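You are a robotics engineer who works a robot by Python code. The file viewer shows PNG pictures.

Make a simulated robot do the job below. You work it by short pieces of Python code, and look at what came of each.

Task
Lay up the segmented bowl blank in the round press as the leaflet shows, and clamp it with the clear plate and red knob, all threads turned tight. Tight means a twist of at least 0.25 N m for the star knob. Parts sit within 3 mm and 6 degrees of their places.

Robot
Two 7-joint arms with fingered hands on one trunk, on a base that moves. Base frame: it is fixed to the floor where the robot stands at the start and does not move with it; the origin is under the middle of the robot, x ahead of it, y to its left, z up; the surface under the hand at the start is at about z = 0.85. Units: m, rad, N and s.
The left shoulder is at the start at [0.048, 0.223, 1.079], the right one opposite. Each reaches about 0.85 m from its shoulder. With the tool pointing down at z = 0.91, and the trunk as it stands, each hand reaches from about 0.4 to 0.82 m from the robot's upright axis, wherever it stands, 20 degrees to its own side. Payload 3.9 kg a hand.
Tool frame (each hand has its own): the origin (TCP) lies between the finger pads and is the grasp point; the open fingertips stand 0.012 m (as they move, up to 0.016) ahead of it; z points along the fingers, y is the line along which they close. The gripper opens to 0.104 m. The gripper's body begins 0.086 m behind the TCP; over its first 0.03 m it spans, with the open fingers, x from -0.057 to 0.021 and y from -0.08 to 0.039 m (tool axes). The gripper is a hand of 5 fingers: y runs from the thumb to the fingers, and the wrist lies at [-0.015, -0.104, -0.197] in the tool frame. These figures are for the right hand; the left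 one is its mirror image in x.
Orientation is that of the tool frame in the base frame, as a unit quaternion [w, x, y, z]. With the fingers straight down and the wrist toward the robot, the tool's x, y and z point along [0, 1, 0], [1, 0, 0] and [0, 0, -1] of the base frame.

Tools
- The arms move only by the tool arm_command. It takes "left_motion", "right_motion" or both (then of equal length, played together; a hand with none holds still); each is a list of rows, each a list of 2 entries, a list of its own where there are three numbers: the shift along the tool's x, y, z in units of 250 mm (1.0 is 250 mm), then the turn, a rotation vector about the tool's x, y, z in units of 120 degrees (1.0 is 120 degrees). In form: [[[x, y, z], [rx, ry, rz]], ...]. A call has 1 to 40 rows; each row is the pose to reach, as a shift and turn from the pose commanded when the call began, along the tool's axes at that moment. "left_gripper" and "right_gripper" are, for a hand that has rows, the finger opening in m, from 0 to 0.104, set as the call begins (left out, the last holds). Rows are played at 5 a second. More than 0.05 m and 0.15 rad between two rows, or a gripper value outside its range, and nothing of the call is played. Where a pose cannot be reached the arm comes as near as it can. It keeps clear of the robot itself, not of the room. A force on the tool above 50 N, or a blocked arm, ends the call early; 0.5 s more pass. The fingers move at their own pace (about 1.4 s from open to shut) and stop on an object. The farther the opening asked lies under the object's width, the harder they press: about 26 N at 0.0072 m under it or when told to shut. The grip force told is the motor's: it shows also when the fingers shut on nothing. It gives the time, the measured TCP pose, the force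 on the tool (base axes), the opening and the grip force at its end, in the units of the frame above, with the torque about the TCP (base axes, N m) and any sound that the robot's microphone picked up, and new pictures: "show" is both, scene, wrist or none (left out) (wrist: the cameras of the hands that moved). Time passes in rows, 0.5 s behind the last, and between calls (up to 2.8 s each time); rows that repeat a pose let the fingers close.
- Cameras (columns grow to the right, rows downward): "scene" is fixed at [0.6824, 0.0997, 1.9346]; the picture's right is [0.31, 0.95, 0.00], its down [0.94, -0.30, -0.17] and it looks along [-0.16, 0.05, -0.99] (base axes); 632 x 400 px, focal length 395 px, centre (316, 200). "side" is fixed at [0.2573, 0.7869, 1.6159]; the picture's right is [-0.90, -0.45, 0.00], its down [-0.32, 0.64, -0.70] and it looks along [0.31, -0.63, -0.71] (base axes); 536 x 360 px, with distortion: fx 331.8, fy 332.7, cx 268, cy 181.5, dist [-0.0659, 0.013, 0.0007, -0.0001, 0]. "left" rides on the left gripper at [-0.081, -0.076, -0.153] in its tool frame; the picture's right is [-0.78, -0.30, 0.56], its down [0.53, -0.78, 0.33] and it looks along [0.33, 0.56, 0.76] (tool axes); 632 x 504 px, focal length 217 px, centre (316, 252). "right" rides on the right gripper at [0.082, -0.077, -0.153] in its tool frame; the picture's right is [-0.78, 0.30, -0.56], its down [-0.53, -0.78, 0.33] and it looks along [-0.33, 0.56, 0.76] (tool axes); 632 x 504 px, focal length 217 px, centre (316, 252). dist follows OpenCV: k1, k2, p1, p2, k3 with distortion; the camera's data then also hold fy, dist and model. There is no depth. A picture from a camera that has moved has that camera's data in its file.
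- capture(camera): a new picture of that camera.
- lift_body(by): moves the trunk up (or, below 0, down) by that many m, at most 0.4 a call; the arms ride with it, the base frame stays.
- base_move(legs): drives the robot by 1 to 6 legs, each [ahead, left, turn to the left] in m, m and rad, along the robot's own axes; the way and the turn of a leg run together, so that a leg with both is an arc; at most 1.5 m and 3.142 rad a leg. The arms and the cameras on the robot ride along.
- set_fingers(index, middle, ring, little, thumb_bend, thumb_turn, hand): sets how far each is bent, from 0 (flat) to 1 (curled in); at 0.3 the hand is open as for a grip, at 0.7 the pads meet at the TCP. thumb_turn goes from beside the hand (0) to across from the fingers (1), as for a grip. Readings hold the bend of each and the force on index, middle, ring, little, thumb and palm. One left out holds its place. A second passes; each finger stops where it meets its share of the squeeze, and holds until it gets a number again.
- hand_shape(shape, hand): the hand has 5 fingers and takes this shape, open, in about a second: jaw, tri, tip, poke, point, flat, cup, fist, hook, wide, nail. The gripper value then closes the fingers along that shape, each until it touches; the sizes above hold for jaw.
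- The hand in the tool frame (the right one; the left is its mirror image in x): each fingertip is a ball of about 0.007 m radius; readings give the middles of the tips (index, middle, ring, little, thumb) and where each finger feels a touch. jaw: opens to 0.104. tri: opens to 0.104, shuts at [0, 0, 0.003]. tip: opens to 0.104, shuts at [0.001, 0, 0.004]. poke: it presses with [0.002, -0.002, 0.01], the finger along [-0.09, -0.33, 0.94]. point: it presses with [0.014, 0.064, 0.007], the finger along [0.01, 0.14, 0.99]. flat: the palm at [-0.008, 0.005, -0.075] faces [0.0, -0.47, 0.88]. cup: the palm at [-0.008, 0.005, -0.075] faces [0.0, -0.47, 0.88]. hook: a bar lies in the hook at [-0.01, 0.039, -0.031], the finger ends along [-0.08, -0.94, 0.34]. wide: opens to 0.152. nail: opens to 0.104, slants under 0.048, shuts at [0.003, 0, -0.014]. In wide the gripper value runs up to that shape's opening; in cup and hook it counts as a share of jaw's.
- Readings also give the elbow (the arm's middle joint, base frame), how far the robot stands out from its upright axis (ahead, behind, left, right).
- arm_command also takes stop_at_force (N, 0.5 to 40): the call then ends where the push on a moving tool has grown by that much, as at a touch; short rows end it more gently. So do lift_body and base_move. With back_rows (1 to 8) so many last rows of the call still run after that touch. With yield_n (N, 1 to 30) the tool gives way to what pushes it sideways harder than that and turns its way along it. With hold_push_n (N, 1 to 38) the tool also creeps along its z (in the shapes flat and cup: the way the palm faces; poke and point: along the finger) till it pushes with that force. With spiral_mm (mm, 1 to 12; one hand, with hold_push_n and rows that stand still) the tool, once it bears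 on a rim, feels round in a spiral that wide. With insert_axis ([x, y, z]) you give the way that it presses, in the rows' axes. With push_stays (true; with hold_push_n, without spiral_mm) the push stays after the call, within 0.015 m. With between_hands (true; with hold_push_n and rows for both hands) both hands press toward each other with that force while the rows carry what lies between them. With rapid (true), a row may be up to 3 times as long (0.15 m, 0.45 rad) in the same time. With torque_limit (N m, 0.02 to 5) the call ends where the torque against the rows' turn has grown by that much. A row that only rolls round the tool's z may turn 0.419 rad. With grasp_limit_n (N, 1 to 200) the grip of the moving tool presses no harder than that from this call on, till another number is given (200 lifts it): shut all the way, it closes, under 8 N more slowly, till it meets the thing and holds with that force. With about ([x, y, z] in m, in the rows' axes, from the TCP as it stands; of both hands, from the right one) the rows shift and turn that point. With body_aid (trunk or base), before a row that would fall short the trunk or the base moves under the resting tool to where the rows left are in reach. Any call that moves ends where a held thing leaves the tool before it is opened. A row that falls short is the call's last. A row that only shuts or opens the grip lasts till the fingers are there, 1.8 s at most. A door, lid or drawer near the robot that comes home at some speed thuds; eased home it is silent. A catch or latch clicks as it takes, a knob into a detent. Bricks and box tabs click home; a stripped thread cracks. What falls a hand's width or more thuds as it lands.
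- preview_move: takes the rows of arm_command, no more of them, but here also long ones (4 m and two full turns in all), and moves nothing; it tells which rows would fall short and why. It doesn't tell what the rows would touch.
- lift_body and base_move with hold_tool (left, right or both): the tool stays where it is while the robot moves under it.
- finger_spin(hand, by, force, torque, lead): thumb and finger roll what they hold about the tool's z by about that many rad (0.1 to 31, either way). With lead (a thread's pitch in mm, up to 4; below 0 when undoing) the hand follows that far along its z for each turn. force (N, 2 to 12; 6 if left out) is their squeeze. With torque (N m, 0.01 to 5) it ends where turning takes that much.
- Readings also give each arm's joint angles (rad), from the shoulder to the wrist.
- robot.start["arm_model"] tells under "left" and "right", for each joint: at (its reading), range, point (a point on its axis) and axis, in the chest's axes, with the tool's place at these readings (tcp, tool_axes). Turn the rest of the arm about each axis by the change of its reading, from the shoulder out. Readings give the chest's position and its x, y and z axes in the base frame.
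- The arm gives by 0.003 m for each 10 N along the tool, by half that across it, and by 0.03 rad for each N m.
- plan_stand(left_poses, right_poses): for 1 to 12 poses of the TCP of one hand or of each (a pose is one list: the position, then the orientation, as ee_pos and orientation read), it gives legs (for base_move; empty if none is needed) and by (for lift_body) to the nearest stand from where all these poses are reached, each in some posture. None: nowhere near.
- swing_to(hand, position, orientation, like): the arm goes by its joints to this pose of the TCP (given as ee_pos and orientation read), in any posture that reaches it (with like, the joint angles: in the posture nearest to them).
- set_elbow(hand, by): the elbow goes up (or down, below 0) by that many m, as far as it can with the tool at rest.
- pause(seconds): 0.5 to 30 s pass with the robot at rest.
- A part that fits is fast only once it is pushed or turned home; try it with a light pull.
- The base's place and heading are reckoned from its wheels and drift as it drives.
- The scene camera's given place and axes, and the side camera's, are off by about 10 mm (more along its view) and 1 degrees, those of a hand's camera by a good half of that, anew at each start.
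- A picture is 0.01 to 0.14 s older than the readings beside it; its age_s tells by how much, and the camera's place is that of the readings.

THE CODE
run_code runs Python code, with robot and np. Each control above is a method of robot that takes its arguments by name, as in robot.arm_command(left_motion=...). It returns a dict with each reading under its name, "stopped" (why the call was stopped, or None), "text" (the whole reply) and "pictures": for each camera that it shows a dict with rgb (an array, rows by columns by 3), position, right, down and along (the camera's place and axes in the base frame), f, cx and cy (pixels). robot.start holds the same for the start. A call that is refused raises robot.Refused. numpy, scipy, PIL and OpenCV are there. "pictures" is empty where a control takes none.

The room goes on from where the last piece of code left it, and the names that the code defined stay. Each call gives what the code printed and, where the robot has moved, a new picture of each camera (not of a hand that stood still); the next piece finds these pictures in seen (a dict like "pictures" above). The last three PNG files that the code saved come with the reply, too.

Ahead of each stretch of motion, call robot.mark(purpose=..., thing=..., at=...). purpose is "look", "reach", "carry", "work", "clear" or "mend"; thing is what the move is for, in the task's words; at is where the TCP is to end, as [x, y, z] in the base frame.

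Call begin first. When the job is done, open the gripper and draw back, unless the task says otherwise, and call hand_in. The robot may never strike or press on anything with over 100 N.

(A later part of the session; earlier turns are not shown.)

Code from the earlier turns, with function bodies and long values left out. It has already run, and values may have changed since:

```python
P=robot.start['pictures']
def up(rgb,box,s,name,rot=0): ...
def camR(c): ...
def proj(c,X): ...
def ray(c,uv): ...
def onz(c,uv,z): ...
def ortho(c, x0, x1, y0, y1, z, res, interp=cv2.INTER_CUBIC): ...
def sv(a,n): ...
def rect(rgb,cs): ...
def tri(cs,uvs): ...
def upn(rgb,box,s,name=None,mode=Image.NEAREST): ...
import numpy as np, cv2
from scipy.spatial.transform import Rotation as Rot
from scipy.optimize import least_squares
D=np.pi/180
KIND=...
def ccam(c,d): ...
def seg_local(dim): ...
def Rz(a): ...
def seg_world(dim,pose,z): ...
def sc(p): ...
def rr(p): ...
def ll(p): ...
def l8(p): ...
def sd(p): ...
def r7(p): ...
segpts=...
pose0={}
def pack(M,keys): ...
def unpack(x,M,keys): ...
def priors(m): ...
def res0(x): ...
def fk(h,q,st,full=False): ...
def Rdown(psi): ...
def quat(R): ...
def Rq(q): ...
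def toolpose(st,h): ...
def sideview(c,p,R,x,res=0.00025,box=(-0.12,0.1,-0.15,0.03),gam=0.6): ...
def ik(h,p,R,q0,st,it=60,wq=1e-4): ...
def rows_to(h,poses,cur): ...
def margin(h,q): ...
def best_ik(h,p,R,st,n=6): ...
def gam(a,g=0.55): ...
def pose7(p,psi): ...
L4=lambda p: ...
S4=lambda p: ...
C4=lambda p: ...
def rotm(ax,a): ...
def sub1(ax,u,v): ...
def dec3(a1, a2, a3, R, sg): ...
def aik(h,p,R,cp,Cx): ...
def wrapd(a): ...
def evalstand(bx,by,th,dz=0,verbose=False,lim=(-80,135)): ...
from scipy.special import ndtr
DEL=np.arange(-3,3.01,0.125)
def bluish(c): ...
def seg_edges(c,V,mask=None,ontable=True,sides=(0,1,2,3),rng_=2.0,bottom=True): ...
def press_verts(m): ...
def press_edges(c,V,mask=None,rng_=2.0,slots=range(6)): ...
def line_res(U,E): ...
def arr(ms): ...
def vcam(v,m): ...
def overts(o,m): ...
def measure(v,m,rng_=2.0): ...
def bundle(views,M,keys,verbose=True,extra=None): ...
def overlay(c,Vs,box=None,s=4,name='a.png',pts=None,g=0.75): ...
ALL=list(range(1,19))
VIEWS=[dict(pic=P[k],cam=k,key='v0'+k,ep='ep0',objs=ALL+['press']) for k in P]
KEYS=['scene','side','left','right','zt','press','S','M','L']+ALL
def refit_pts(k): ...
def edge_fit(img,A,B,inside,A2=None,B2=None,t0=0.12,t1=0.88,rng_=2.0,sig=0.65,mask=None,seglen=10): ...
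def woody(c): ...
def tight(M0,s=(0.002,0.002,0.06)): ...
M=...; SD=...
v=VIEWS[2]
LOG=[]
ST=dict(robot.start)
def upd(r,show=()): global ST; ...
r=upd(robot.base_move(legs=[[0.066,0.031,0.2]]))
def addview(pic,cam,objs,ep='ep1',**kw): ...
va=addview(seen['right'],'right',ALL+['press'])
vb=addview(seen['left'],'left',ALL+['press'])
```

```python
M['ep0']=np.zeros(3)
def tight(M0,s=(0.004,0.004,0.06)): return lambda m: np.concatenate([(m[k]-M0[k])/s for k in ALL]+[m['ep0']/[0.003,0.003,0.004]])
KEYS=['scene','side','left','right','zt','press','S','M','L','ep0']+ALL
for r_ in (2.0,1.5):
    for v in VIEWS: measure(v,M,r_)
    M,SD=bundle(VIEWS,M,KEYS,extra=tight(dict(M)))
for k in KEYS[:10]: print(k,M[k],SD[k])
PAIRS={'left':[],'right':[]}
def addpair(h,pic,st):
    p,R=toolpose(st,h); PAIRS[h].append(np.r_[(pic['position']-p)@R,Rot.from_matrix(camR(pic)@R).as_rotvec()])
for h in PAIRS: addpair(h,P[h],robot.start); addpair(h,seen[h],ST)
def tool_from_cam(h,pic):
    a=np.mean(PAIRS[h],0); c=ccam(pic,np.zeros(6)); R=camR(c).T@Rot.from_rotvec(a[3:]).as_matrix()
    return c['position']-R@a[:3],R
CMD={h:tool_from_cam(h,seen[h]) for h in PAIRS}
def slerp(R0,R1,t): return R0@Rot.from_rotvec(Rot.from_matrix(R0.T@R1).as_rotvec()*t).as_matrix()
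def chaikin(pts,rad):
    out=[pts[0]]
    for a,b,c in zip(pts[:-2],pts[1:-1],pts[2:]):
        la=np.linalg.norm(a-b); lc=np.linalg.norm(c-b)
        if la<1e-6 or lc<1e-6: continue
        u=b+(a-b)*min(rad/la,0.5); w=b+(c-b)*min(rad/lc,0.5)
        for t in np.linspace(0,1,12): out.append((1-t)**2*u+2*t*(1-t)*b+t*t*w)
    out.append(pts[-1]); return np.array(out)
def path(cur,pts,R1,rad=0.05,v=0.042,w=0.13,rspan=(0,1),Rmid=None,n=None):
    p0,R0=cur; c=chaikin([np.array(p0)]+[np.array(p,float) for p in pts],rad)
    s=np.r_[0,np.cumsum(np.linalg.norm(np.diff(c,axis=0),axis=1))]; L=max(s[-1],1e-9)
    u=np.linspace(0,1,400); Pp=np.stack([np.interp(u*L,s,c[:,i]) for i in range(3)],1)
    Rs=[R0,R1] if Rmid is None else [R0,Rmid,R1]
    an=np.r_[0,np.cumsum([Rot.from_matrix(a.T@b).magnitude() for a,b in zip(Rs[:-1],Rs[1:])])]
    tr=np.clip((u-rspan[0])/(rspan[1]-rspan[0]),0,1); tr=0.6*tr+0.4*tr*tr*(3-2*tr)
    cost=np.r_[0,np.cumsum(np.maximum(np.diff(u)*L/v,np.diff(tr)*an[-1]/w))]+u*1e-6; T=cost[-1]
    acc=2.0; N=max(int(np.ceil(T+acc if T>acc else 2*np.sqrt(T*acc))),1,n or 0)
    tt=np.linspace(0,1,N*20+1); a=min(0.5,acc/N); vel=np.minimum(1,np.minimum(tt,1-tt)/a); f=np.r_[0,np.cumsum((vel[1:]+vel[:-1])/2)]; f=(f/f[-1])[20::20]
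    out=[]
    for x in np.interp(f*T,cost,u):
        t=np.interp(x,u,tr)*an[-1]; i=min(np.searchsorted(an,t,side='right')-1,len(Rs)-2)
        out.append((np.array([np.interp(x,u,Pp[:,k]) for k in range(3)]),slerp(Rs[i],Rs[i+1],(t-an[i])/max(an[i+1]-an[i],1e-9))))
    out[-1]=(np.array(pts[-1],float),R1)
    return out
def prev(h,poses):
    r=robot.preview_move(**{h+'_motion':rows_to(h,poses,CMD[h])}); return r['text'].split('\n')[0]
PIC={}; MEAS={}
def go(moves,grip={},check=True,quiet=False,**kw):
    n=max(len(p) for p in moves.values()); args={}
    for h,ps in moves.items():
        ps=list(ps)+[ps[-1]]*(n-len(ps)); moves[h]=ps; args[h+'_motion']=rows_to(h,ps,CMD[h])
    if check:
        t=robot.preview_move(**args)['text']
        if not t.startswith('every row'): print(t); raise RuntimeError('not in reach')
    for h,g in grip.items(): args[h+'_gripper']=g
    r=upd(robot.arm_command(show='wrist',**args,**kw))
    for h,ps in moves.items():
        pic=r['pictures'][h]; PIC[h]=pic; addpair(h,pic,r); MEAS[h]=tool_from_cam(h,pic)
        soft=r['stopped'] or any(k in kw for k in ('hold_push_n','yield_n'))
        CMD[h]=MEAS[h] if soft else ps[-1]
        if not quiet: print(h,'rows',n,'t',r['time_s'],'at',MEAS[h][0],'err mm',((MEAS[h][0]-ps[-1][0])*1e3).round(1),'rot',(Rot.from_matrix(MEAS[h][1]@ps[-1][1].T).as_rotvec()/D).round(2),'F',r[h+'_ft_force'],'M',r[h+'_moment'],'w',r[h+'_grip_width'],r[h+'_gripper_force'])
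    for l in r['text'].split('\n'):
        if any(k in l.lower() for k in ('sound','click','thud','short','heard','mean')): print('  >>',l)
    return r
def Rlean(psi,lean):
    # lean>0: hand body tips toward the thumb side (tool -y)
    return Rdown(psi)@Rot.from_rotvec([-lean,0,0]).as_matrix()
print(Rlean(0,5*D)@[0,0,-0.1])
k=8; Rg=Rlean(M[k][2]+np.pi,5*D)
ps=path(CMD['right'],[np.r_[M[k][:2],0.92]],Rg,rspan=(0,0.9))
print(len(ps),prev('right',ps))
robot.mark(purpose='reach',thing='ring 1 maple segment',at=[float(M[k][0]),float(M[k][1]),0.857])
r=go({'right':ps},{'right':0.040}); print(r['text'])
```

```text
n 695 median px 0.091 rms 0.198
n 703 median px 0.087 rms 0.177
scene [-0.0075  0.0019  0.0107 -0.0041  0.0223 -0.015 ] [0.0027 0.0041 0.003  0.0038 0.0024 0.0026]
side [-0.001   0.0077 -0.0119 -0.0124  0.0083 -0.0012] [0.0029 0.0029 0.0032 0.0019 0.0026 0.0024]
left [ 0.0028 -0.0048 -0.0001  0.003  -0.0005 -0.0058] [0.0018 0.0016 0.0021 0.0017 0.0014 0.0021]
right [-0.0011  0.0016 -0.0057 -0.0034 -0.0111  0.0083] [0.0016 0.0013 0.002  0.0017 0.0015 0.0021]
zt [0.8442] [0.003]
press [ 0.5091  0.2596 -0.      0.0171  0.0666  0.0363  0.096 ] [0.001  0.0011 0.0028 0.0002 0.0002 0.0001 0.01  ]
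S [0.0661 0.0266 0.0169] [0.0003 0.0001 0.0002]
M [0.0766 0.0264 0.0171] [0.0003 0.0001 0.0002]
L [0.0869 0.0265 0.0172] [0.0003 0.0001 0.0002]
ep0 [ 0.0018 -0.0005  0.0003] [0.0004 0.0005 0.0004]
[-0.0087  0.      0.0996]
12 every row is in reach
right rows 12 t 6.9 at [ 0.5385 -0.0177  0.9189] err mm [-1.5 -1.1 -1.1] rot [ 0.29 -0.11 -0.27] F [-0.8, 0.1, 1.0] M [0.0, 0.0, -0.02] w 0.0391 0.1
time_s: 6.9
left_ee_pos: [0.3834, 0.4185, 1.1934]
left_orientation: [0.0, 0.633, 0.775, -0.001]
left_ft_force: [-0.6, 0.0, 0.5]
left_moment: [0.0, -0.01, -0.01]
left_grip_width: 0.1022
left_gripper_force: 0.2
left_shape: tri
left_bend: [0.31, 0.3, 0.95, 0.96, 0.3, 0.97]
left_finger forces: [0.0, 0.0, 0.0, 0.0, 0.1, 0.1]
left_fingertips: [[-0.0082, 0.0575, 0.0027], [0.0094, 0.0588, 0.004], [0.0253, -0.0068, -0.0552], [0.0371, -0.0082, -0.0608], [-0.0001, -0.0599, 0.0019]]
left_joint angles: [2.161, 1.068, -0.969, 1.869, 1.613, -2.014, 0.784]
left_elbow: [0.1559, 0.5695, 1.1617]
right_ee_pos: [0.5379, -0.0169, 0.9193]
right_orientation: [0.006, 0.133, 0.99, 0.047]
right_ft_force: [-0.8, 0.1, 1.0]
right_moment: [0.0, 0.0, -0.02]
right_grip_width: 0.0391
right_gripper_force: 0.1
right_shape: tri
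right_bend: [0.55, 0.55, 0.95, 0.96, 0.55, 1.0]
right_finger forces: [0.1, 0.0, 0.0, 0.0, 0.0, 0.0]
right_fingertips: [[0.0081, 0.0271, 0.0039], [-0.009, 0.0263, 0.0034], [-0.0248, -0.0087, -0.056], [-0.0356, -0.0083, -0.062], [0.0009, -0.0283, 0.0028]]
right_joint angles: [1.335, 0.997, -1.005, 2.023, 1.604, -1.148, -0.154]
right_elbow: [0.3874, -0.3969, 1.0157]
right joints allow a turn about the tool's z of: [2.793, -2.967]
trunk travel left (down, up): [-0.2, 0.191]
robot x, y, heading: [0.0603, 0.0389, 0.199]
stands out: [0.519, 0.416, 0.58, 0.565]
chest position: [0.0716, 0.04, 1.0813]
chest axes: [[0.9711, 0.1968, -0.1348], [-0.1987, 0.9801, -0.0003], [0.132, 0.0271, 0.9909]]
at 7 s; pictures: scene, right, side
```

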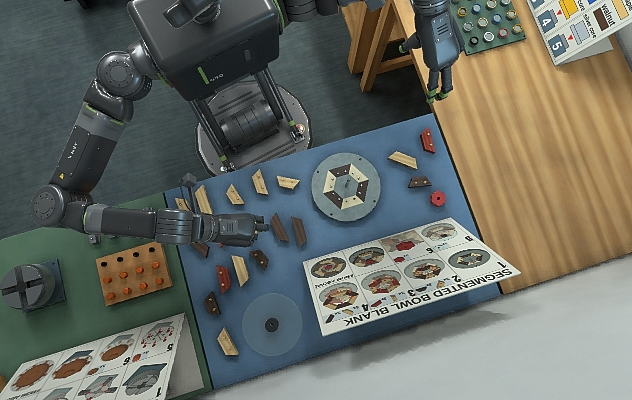

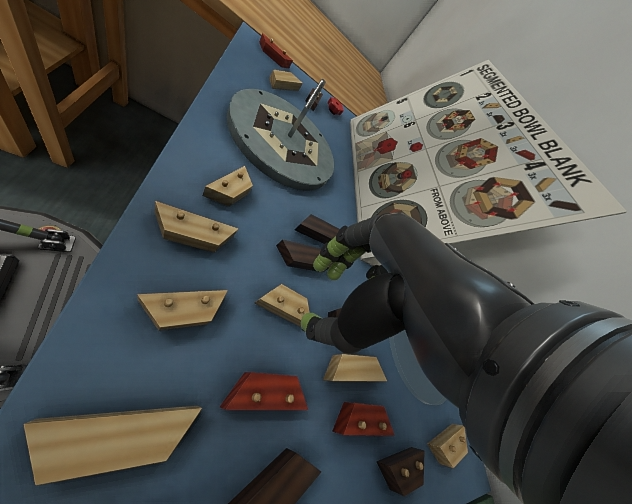

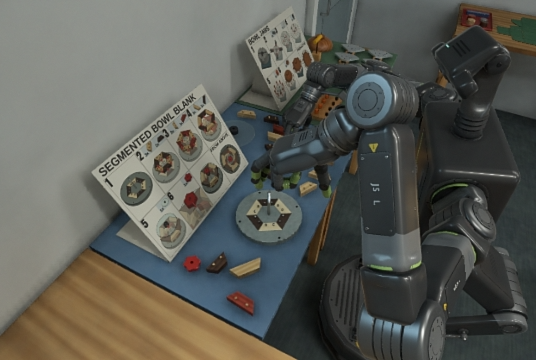

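```python
v=addview(PIC['right'],'right',ALL+['press'])
overlay(vcam(v,M),[overts(o,M) for o in v['objs'] if ((overts(o,M)-v['pic']['position'])@v['pic']['along']).min()>0.03],(0,20,480,504),3,'a.png')
p,R=MEAS['right']; sideview(vcam(v,M),p,R,0.009).save('b.png')
print(np.array(PAIRS['right']))
```

```text
[[ 0.0818 -0.077  -0.1537  0.6732 -0.6728 -2.5073]
 [ 0.081  -0.0747 -0.1533  0.6716 -0.6753 -2.5079]
 [ 0.0803 -0.0764 -0.1531  0.6725 -0.6695 -2.506 ]]
at 7 s; pictures: a.png, b.png
```

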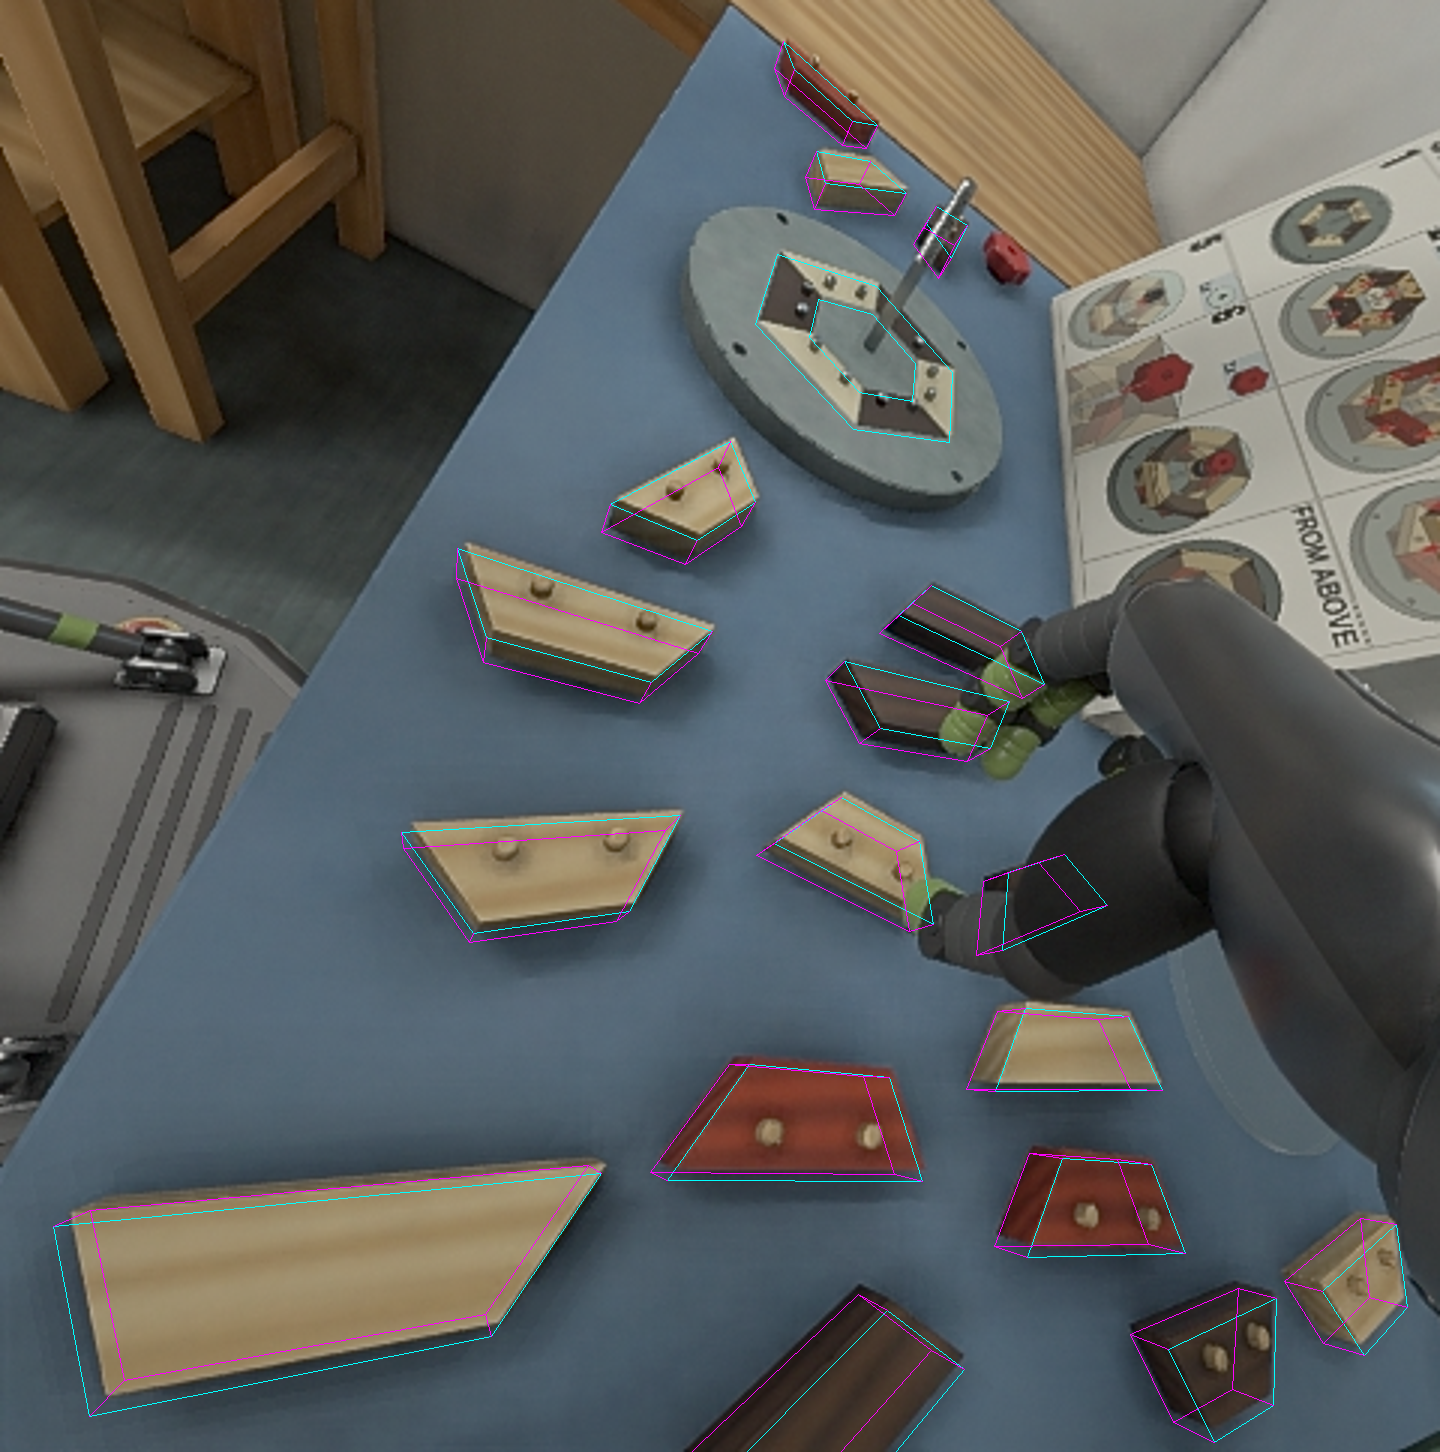

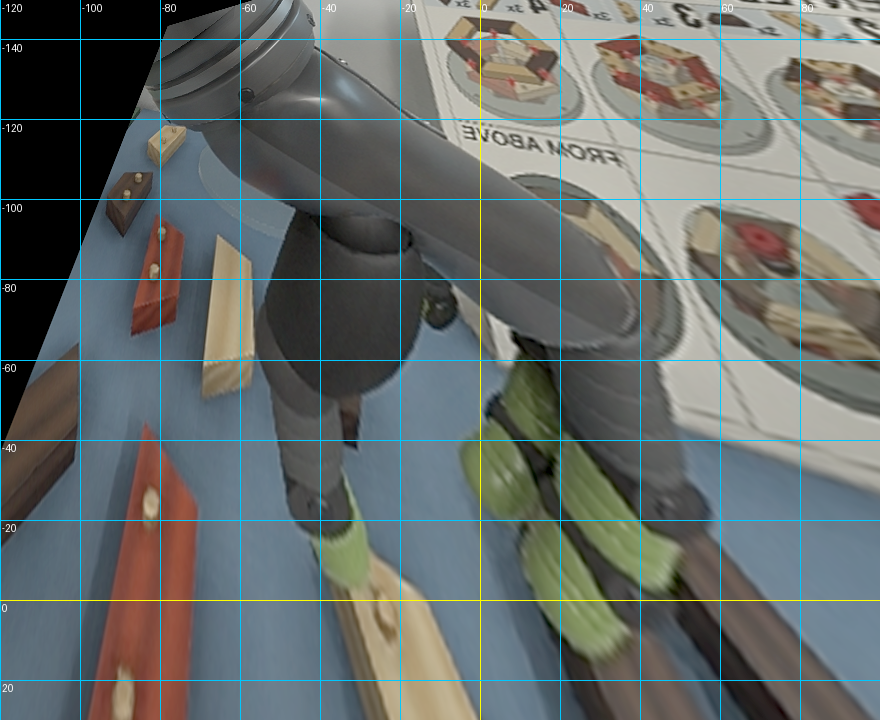

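```python
def handmask(h,pic,st,m=None):
    """rough mask of own hand in hand picture: dark grey/green pixels linked with the wrist corner"""
    a=pic['rgb'].astype(float); R_,G_,B_=a[...,0],a[...,1],a[...,2]; mx=a.max(-1); mn=a.min(-1)
    green=(G_>R_*1.08)&(G_>B_*1.45)
    poly=np.array([(632,504),(470,504),(455,400),(405,335),(345,348),(322,330),(322,305),(355,275),(350,250),(345,215),(400,205),(440,235),(530,295),(632,305)])
    if h=='left': poly[:,0]=632-poly[:,0]
    mk=np.zeros(a.shape[:2],np.uint8); cv2.fillPoly(mk,[poly.astype(np.int32)],1)
    g=cv2.morphologyEx(green.astype(np.uint8),cv2.MORPH_OPEN,np.ones((2,2),np.uint8))
    return (mk>0)|(cv2.dilate(g,np.ones((3,3),np.uint8))>0)
v['mask']=handmask('right',v['pic'],ST); v['objs']=[o for o in v['objs'] if o not in (17,11)]
for r_ in (6,4,2,1.5):
    measure(v,M,r_)
    M,SD=bundle(VIEWS,M,KEYS,extra=tight(dict(M),(0.01,0.01,0.06)))
for w in VIEWS: measure(w,M,1.5)
M,SD=bundle(VIEWS,M,KEYS,extra=tight(dict(M),(0.01,0.01,0.06)))
for k in KEYS[:10]+[8]: print(k,M[k],SD[k])
for w in VIEWS: print(w['key'],sum(len(r) for r in w['r'].values()),np.median(np.abs(np.concatenate(list(w['r'].values())))).round(3))
overlay(vcam(v,M),[overts(o,M) for o in v['E']],(0,20,480,504),3,'a.png',np.vstack([E[2] for E in v['E'].values()]))
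p,R=MEAS['right']; c=vcam(v,M); tips=np.array(ST['right_fingertips'])@R.T+p
def ball(c,x,r):
    d=x-c['position']; d/=np.linalg.norm(d); a=np.cross(d,[0,0,1.]); a/=np.linalg.norm(a); b=np.cross(d,a); t=np.linspace(0,2*np.pi,25)[:,None]
    return x+r*(np.cos(t)*a+np.sin(t)*b)
overlay(c,[ball(c,tips[i],0.007) for i in (0,1,4)],s=10,name='b.png')
```

```text
n 877 median px 0.096 rms 0.352
n 901 median px 0.096 rms 0.236
n 916 median px 0.095 rms 0.191
n 915 median px 0.094 rms 0.189
n 913 median px 0.09 rms 0.179
scene [-0.0036  0.002   0.0125 -0.0006  0.019  -0.021 ] [0.0025 0.0036 0.0025 0.0033 0.0023 0.003 ]
side [ 0.0043  0.0088 -0.0117 -0.0125  0.0054 -0.0062] [0.0031 0.0026 0.0021 0.0018 0.0028 0.0027]
left [ 0.0027 -0.0019 -0.0016 -0.0011 -0.0009 -0.0103] [0.0015 0.0012 0.002  0.0018 0.0014 0.0023]
right [-0.0027  0.0006 -0.0078 -0.0028 -0.0135  0.0015] [0.0016 0.0009 0.0017 0.0018 0.0012 0.0022]
zt [0.8454] [0.0025]
press [0.5051 0.2607 0.0053 0.0174 0.0664 0.0362 0.096 ] [0.0008 0.0003 0.0032 0.0001 0.0001 0.0001 0.01  ]
S [0.0657 0.0263 0.0173] [0.0001 0.0001 0.0001]
M [0.0762 0.0262 0.0174] [0.0001 0.0001 0.0001]
L [0.0866 0.0262 0.0173] [0.0001 0.     0.0001]
ep0 [ 0.0025 -0.0012  0.0004] [0.0004 0.0003 0.0003]
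8 [ 0.5378 -0.0147 -1.829 ] [0.0002 0.0002 0.0064]
v0scene 102 0.104
v0right 125 0.105
v0left 150 0.087
v0side 77 0.114
v4right 154 0.098
v5left 92 0.085
v6right 213 0.068
at 7 s; pictures: a.png, b.png
```

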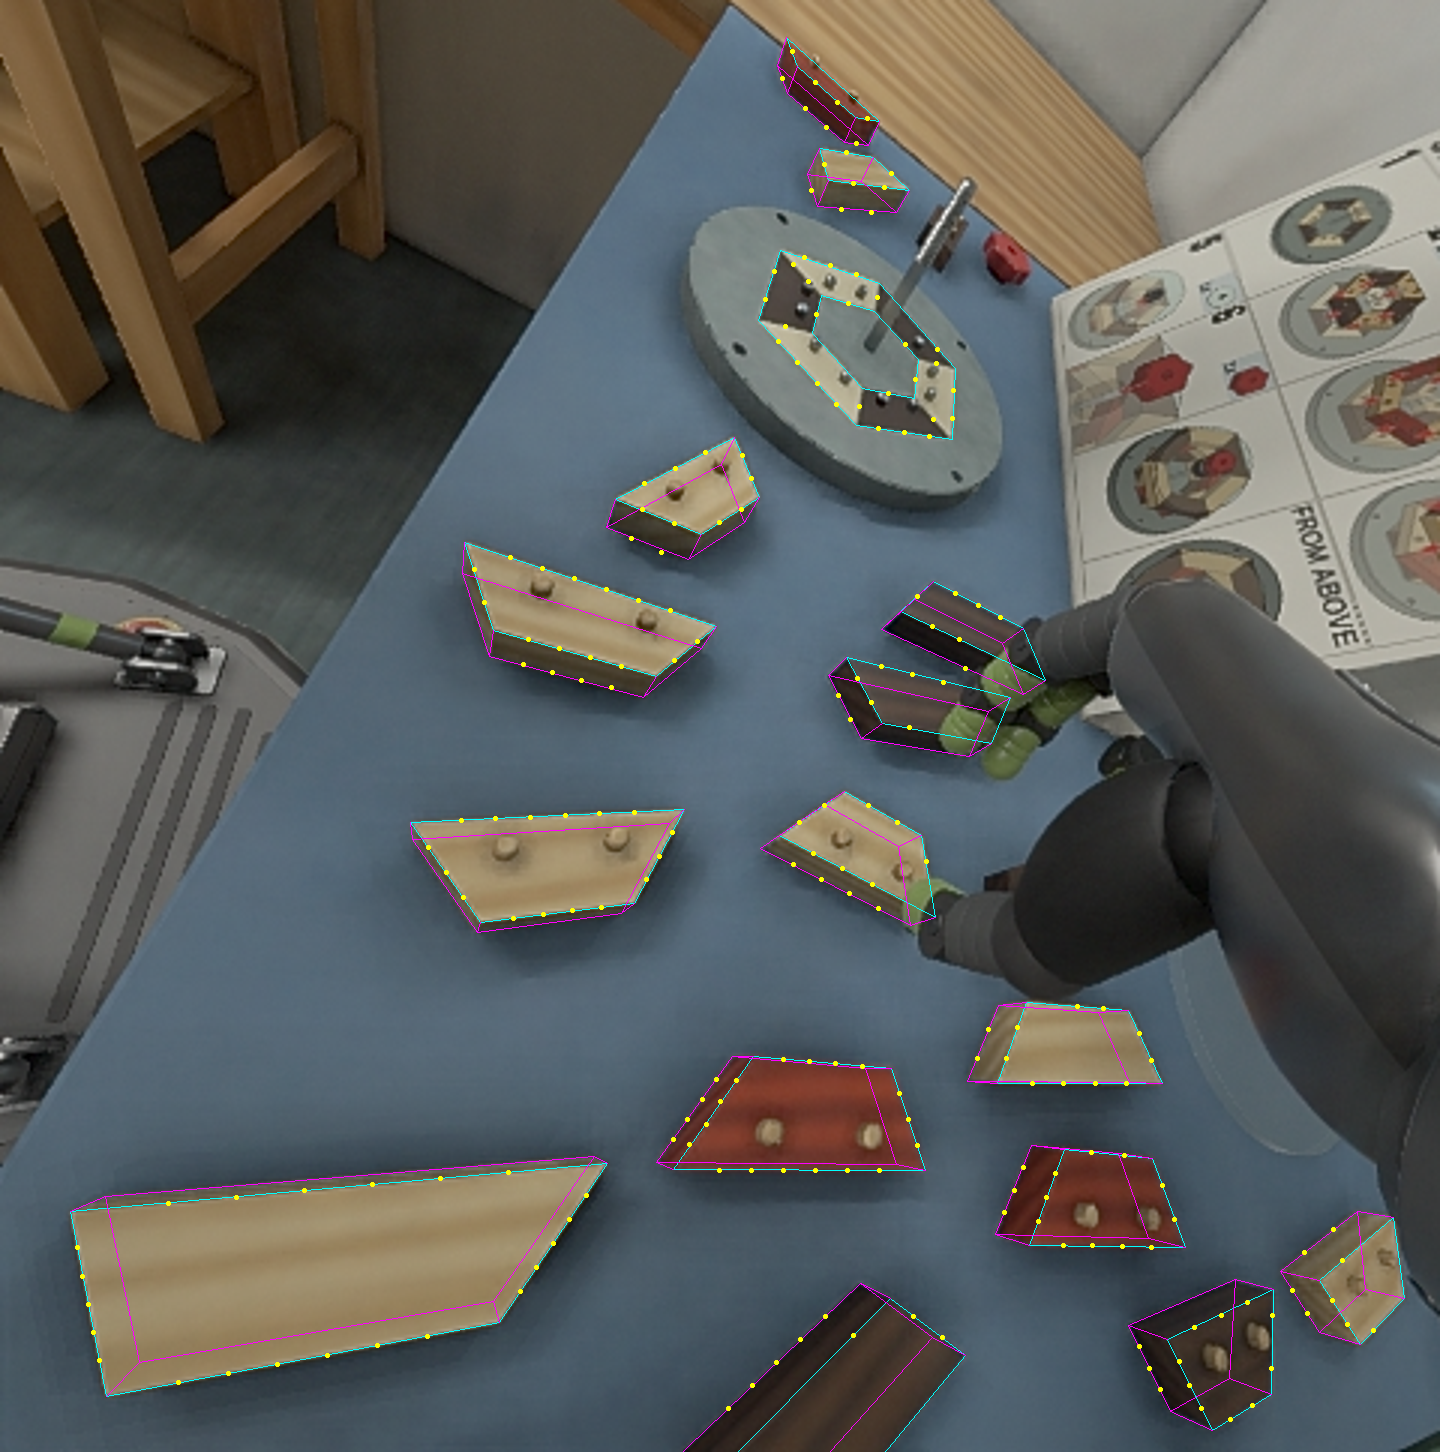

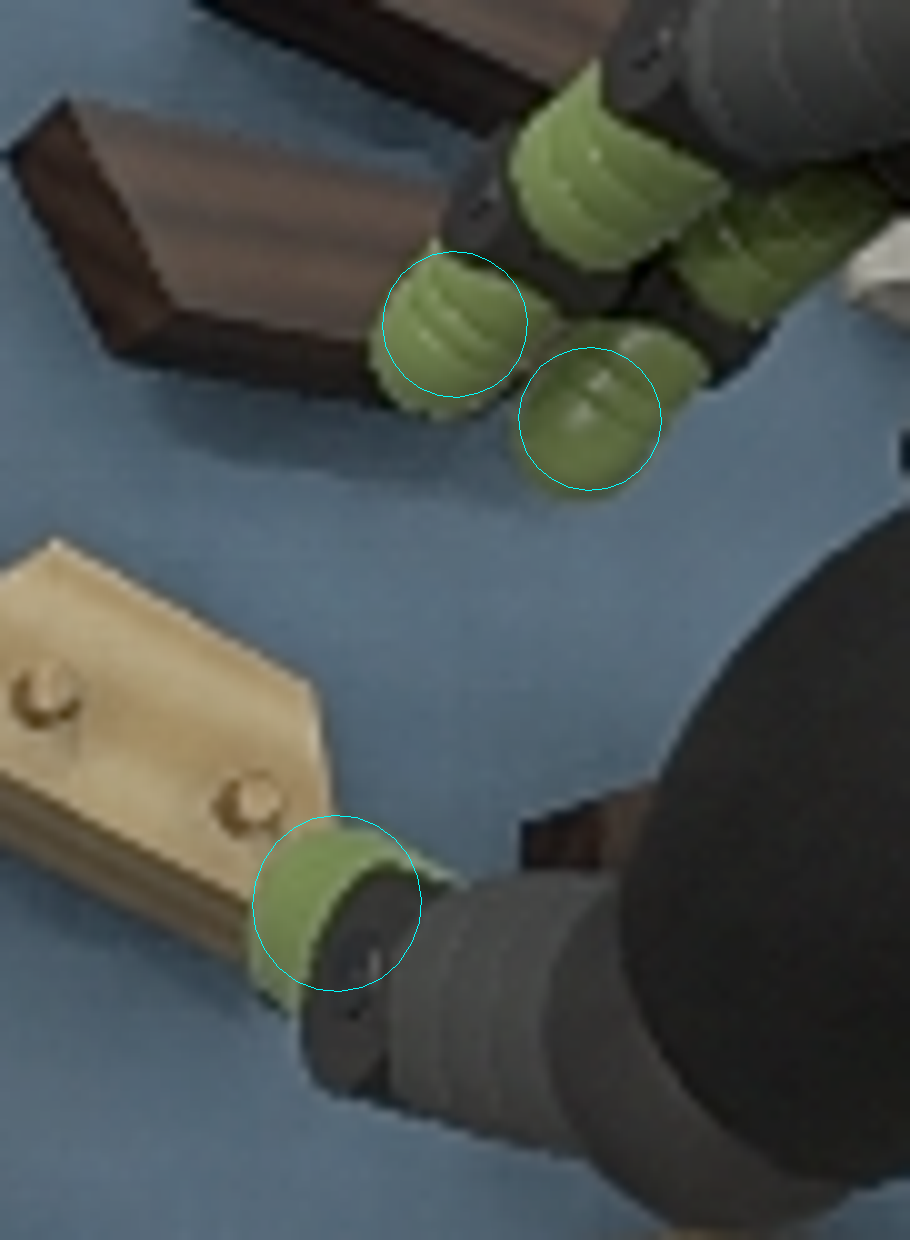

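```python
def line(cur,p1,R1=None,v=0.02,n=None): return path(cur,[p1],cur[1] if R1 is None else R1,v=v,n=n)
def hold(h,n=1): return [CMD[h]]*n
h='right'; CMD[h]=MEAS[h]
Rg=Rlean(M[8][2]+np.pi,5*D); pg=np.r_[M[8][:2],0.8605]
ps=path(CMD[h],[pg+[0,0,0.03],pg],Rg,v=0.012,rspan=(0,0.5),rad=0.02)
r=go({h:ps},stop_at_force=4)
if not r['stopped']:
    r=go({h:hold(h)},{h:0.0},grasp_limit_n=20); print(r['text'])
```

```text
STOPPED: stopped in row 7 (right hand): the force on the tool changed by as much as was asked; the commanded pose now lies on the row's line, as far along as the tool got
right rows 7 t 10.3 at [ 0.5382 -0.0145  0.8642] err mm [0.4 0.2 3.7] rot [-0.23  0.16  0.01] F [-0.1, -0.2, 0.5] M [-0.04, 0.04, -0.02] w 0.0394 0.0
at 10 s; pictures: scene, right, side
```

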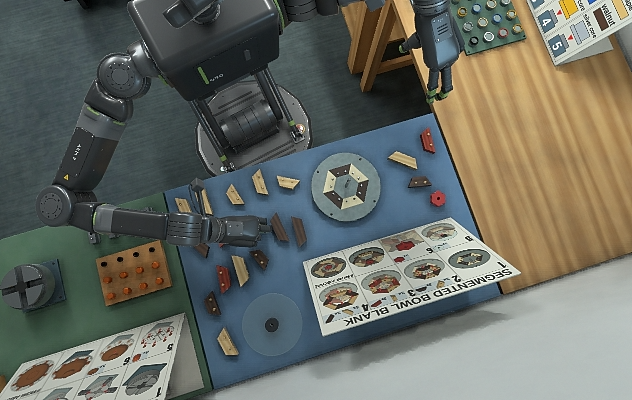

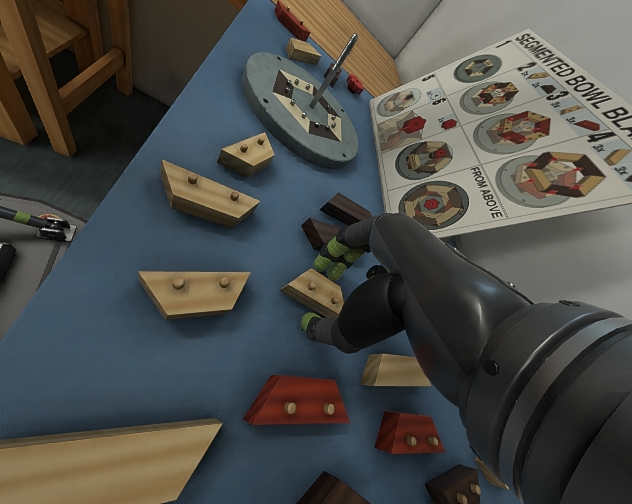

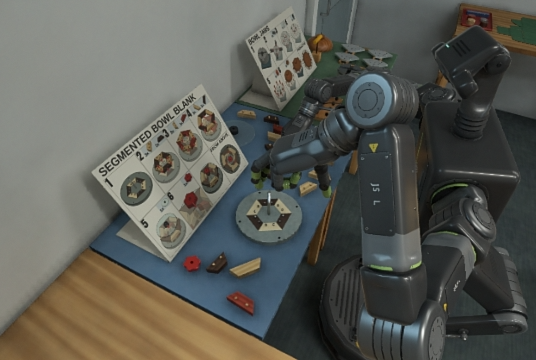

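```python
def priors(m):
    r=[]
    for k,s,a in (('scene',0.008,0.012),('side',0.008,0.012),('left',0.005,0.008),('right',0.005,0.008)):
        r+=[m[k][:3]/s,m[k][3:]/a]
    r.append((m['zt']-0.8503)/0.0005)
    return np.concatenate(r)
def newview(h,objs,**kw):
    return addview(PIC[h],h,objs,mask=handmask(h,PIC[h],ST),**kw)
def refit(vs,ranges=(2.5,1.5),keys=None,views=None):
    global M,SD
    for r_ in ranges:
        for v in vs: measure(v,M,r_)
        M,SD=bundle(views or VIEWS,M,keys or KEYS,extra=tight(dict(M),(0.01,0.01,0.06)),verbose=r_==ranges[-1])
def report(keys=None):
    for k in keys or KEYS[2:10]: print(k,M[k],SD[k])
    print([(w['key'],sum(len(r) for r in w['r'].values()),float(np.median(np.abs(np.concatenate(list(w['r'].values())))).round(2))) for w in VIEWS if w.get('r')])
v=newview('right',[o for o in ALL if o not in (17,11)]+['press'])
refit([v]); report(); print(M[8],MEAS['right'][0])
print(ST['right_fingertips'],ST['right_finger forces'])
r=go({h:hold(h)},{h:0.0},grasp_limit_n=20); print(r['text'])
```

```text
n 1041 median px 0.127 rms 0.428
left [ 0.0034 -0.0047 -0.0042 -0.0017 -0.0021 -0.0103] [0.0009 0.0008 0.001  0.0019 0.0015 0.0025]
right [-0.0009  0.0004 -0.0098 -0.0014 -0.0116  0.0011] [0.0004 0.0005 0.0004 0.0019 0.0012 0.0024]
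zt [0.8497] [0.0005]
press [0.5054 0.2588 0.0057 0.0175 0.0661 0.0361 0.096 ] [0.0008 0.0002 0.0034 0.0001 0.0001 0.0001 0.01  ]
S [0.0656 0.0262 0.017 ] [0.0001 0.0001 0.0001]
M [0.0758 0.0261 0.0171] [0.0001 0.0001 0.0001]
L [0.0862 0.0264 0.0174] [0.0001 0.0001 0.0001]
ep0 [ 0.003  -0.0006  0.0001] [0.0004 0.0003 0.0003]
[('v0scene', 102, 0.1), ('v0right', 125, 0.13), ('v0left', 150, 0.09), ('v0side', 77, 0.11), ('v4right', 154, 0.11), ('v5left', 92, 0.1), ('v6right', 213, 0.14), ('v7right', 128, 1.11)]
[ 0.5382 -0.0156 -1.8272] [ 0.5382 -0.0145  0.8642]
[[0.0081, 0.0271, 0.0039], [-0.009, 0.0263, 0.0034], [-0.0248, -0.0087, -0.056], [-0.0356, -0.0083, -0.062], [0.0009, -0.0283, 0.0028]] [0.0, 0.0, 0.0, 0.0, 0.7, 0.0]
right rows 1 t 11.8 at [ 0.5379 -0.0146  0.8641] err mm [-0.3 -0.2 -0.1] rot [ 0.05 -0.01  0.  ] F [0.4, 0.7, -0.5] M [-0.01, 0.01, 0.01] w 0.02 20.1
  >> left_mean force: [-0.23, 0.01, -0.26]
  >> right_mean force: [0.01, 0.2, 0.41]
time_s: 11.8
left_ee_pos: [0.3834, 0.4185, 1.1934]
left_orientation: [0.0, 0.633, 0.775, -0.001]
left_ft_force: [0.1, -0.1, 0.1]
left_mean force: [-0.23, 0.01, -0.26]
left_moment: [0.0, -0.01, 0.01]
left_grip_width: 0.1022
left_gripper_force: 0.2
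left_shape: tri
left_bend: [0.31, 0.3, 0.95, 0.96, 0.3, 0.97]
left_finger forces: [0.1, 0.1, 0.0, 0.0, 0.1, 0.0]
left_fingertips: [[-0.0082, 0.0575, 0.0027], [0.0094, 0.0588, 0.004], [0.0253, -0.0068, -0.0552], [0.0371, -0.0082, -0.0608], [-0.0001, -0.0599, 0.0019]]
left_joint angles: [2.161, 1.068, -0.969, 1.869, 1.613, -2.014, 0.784]
left_elbow: [0.1559, 0.5695, 1.1617]
right_ee_pos: [0.5378, -0.0146, 0.864]
right_orientation: [0.004, 0.129, 0.991, 0.042]
right_ft_force: [0.4, 0.7, -0.5]
right_mean force: [0.01, 0.2, 0.41]
right_moment: [-0.01, 0.01, 0.01]
right_grip_width: 0.02
right_gripper_force: 20.1
right_shape: tri
right_bend: [0.63, 0.63, 0.99, 1.0, 0.61, 1.0]
right_finger forces: [9.8, 8.7, 0.0, 0.0, 18.6, 0.0]
right_fingertips: [[0.0078, 0.0165, 0.0033], [-0.0099, 0.0156, 0.0037], [-0.025, -0.0068, -0.0608], [-0.036, -0.007, -0.0672], [0.0005, -0.0193, 0.003]]
right_touch: [[0.0079, 0.0122, 0.0043], [-0.0091, 0.0118, 0.0032], -, -, [0.0002, -0.0139, 0.0032]]
right_joint angles: [1.22, 0.995, -1.049, 2.019, 1.518, -1.056, -0.197]
right_elbow: [0.3766, -0.3974, 0.9985]
right joints allow a turn about the tool's z of: [2.793, -2.967]
trunk travel left (down, up): [-0.198, 0.193]
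robot x, y, heading: [0.0603, 0.0389, 0.199]
stands out: [0.519, 0.416, 0.58, 0.564]
chest position: [0.0716, 0.04, 1.0813]
chest axes: [[0.9711, 0.1968, -0.1348], [-0.1987, 0.9801, -0.0003], [0.132, 0.0271, 0.9909]]
at 12 s; pictures: scene, right, side
```

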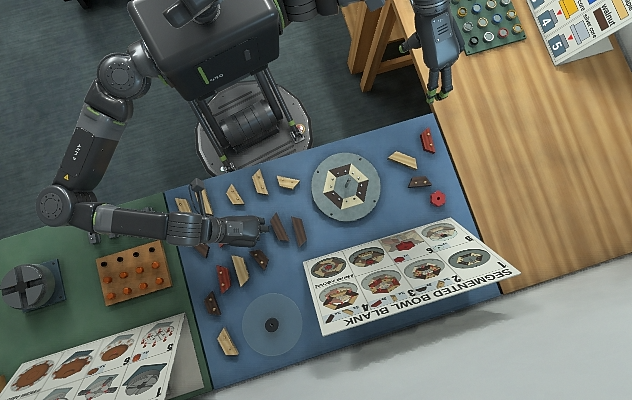

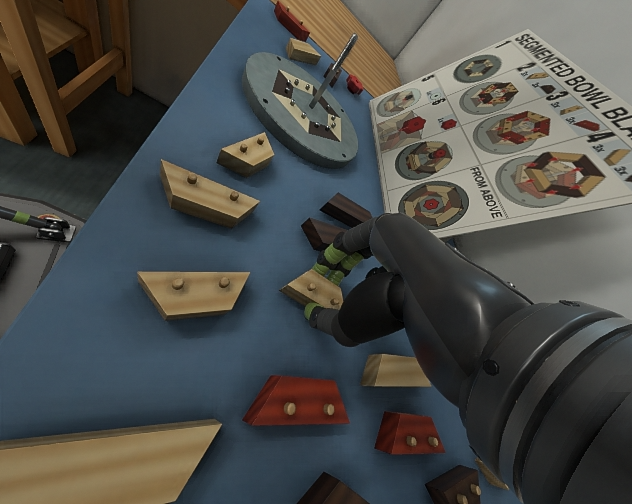

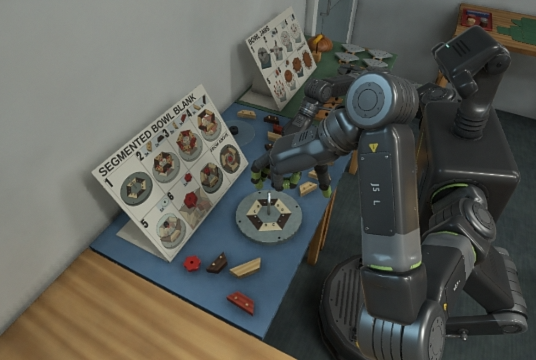

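```python
v8=newview('right',[o for o in ALL if o not in (17,11,8)]+['press'])
PV=np.array([1e-3]*3+[3e-3]*3)
def bundle(views,M,keys,verbose=True,extra=None,iters=5):
    off={};i=0
    for k in keys: off[k]=(i,i+len(M[k])); i+=len(M[k])
    n=i
    def pri(m):
        r=[priors(m),(m['press'][6:]-0.096)/0.01]
        for v in views:
            if v['key'] in m: r.append(m[v['key']]/v.get('pv',PV))
        if extra: r.append(extra(m))
        return np.concatenate(r)
    m=dict(M); Jp=None
    for it in range(iters):
        x=pack(m,keys); H=np.zeros((n,n)); g=np.zeros(n); allr=[]
        r0=pri(m)
        if Jp is None:
            Jp=np.zeros((len(r0),n))
            for a in range(n):
                xx=x.copy(); xx[a]+=1e-6; Jp[:,a]=(pri(unpack(xx,m,keys))-r0)/1e-6
        H+=Jp.T@Jp; g+=Jp.T@r0
        def pert(k):
            for a in range(len(m[k])):
                mm=dict(m); mm[k]=m[k].copy(); mm[k][a]+=1e-6; yield off[k][0]+a,mm
        VV={}
        for v in views:
            c=vcam(v,m); cs=[(a,vcam(v,mm)) for k in (v['cam'],v['key'],v['ep']) if k in off for a,mm in pert(k)]
            v['r']={}
            for o,E in v['E'].items():
                if o not in VV: VV[o]=(overts(o,m),[(a,overts(o,mm)) for k in odeps(o) if k in off for a,mm in pert(k)])
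                V,Vs=VV[o]; r=line_res(proj(c,V),E)
                idx=[a for a,_ in cs]+[a for a,_ in Vs]
                w=1/(1+(r/(2 if it>0 else 6))**2); allr.append(r*E[3]); v['r'][o]=r*E[3]
                if not idx: continue
                J=np.array([line_res(proj(cc,V),E)-r for _,cc in cs]+[line_res(proj(c,W_),E)-r for _,W_ in Vs]).T/1e-6
                H[np.ix_(idx,idx)]+=J.T@(J*w[:,None]); g[idx]+=J.T@(w*r)
        m=unpack(x-np.linalg.solve(H+1e-3*np.eye(n),g),m,keys)
    allr=np.concatenate(allr); sd_=unpack(np.sqrt(np.diag(np.linalg.inv(H+1e-3*np.eye(n)))),m,keys)
    if verbose: print('n',len(allr),'median px',np.median(np.abs(allr)).round(3),'rms',np.sqrt((allr**2).mean()).round(3))
    return m,sd_
def odeps(o): return [o,'zt']+([] if o=='press' else [KIND[o][0]])
for w in VIEWS:
    if w['cam'] in ('left','right'): M[w['key']]=np.zeros(6); KEYS.append(w['key'])
refit(VIEWS[-3:],(5,3,1.5)); refit(VIEWS,(1.5,)); report()
for w in VIEWS:
    if w['key'] in M: print(w['key'],(M[w['key']]*1e3).round(2))
print(np.array(PAIRS['right']))
```

```text
n 1295 median px 0.072 rms 0.179
n 1298 median px 0.071 rms 0.175
left [ 0.0011 -0.0043 -0.0007  0.0057  0.0016 -0.0055] [0.0018 0.0015 0.0016 0.0029 0.0026 0.0033]
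right [-0.0014 -0.0021 -0.0099 -0.0081 -0.0095  0.006 ] [0.0009 0.001  0.0011 0.0024 0.0019 0.0029]
zt [0.8503] [0.0005]
press [ 0.5075  0.2597 -0.0021  0.0176  0.0659  0.0359  0.096 ] [0.0013 0.0011 0.0037 0.0001 0.0002 0.0001 0.01  ]
S [0.0653 0.0261 0.0173] [0.0002 0.0001 0.0001]
M [0.0758 0.0261 0.0173] [0.0002 0.0001 0.0001]
L [0.0861 0.0261 0.0174] [0.0002 0.0001 0.0001]
ep0 [0.0019 0.0002 0.0002] [0.0012 0.0013 0.0021]
[('v0scene', 101, 0.11), ('v0right', 124, 0.08), ('v0left', 150, 0.09), ('v0side', 80, 0.11), ('v4right', 154, 0.08), ('v5left', 92, 0.07), ('v6right', 211, 0.05), ('v7right', 196, 0.06), ('v8right', 190, 0.07)]
v0right [ 0.56 -0.18 -0.46 -0.42 -0.42  0.57]
v0left [-0.37 -0.11 -0.07 -0.37  0.24 -1.12]
v4right [-0.76 -0.04  0.4   0.84  0.61 -0.04]
v5left [ 0.42 -0.06  0.05  1.17 -0.01  0.34]
v6right [ 0.98 -0.45  0.01 -0.09  0.26 -0.02]
v7right [-0.63  0.37 -0.41 -0.89 -1.03  0.07]
v8right [-0.21  0.22  0.07 -0.58 -0.75  0.26]
[[ 0.0818 -0.077  -0.1537  0.6732 -0.6728 -2.5073]
 [ 0.081  -0.0747 -0.1533  0.6716 -0.6753 -2.5079]
 [ 0.0803 -0.0764 -0.1531  0.6725 -0.6695 -2.506 ]
 [ 0.0809 -0.0761 -0.1534  0.6737 -0.6729 -2.5054]
 [ 0.081  -0.076  -0.1534  0.6738 -0.6712 -2.5051]]
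at 12 s; pictures: none, as the robot has not moved
```

```python
def cap(h):
    r=robot.capture(camera=h); return r['pictures'][h]
a=PIC['right']; b=seen['right']; c=cap('right'); d=cap('right')
for x in (a,b,c,d): print(x['position'],x['along'],x['right'],x['age_s'])
def viewcorr(pic,cam,objs,**kw):
    v=dict(pic=pic,cam=cam,key='tmp',ep='ep1',objs=objs,mask=handmask(cam,pic,ST),pv=np.array([5e-3]*3+[2e-2]*3),**kw); m=dict(M); m['tmp']=np.zeros(6)
    for r_ in (3,1.5):
        measure(v,m,r_); m,sd_=bundle([v],m,['tmp'],verbose=False,iters=3)
    return m['tmp'],sd_['tmp'],v,m
for x in (a,b,c,d): print((viewcorr(x,'right',v8['objs'])[0]*1e3).round(2))
```

```text
[ 0.4372 -0.0797  1.0107] [ 0.4789  0.5125 -0.7127] [0.815  0.0422 0.578 ] 0.103
[ 0.4372 -0.0797  1.0107] [ 0.4789  0.5125 -0.7127] [0.815  0.0422 0.578 ] 0.103
[ 0.4372 -0.0797  1.0107] [ 0.4789  0.5125 -0.7127] [0.815  0.0422 0.578 ] 0.103
[ 0.4372 -0.0797  1.0107] [ 0.4789  0.5125 -0.7127] [0.815  0.0422 0.578 ] 0.103
[-0.21  0.22  0.08 -0.58 -0.79  0.26]
[-0.21  0.22  0.07 -0.57 -0.77  0.27]
[-0.21  0.23  0.08 -0.55 -0.8   0.28]
[-0.2   0.21  0.08 -0.63 -0.84  0.28]
at 12 s; pictures: none, as the robot has not moved
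```

```python
c8=vcam(v8,M)
overlay(c8,[overts(8,M)],(265,235,375,350),10,'a.png')
```

```text
at 12 s; pictures: a.png
```

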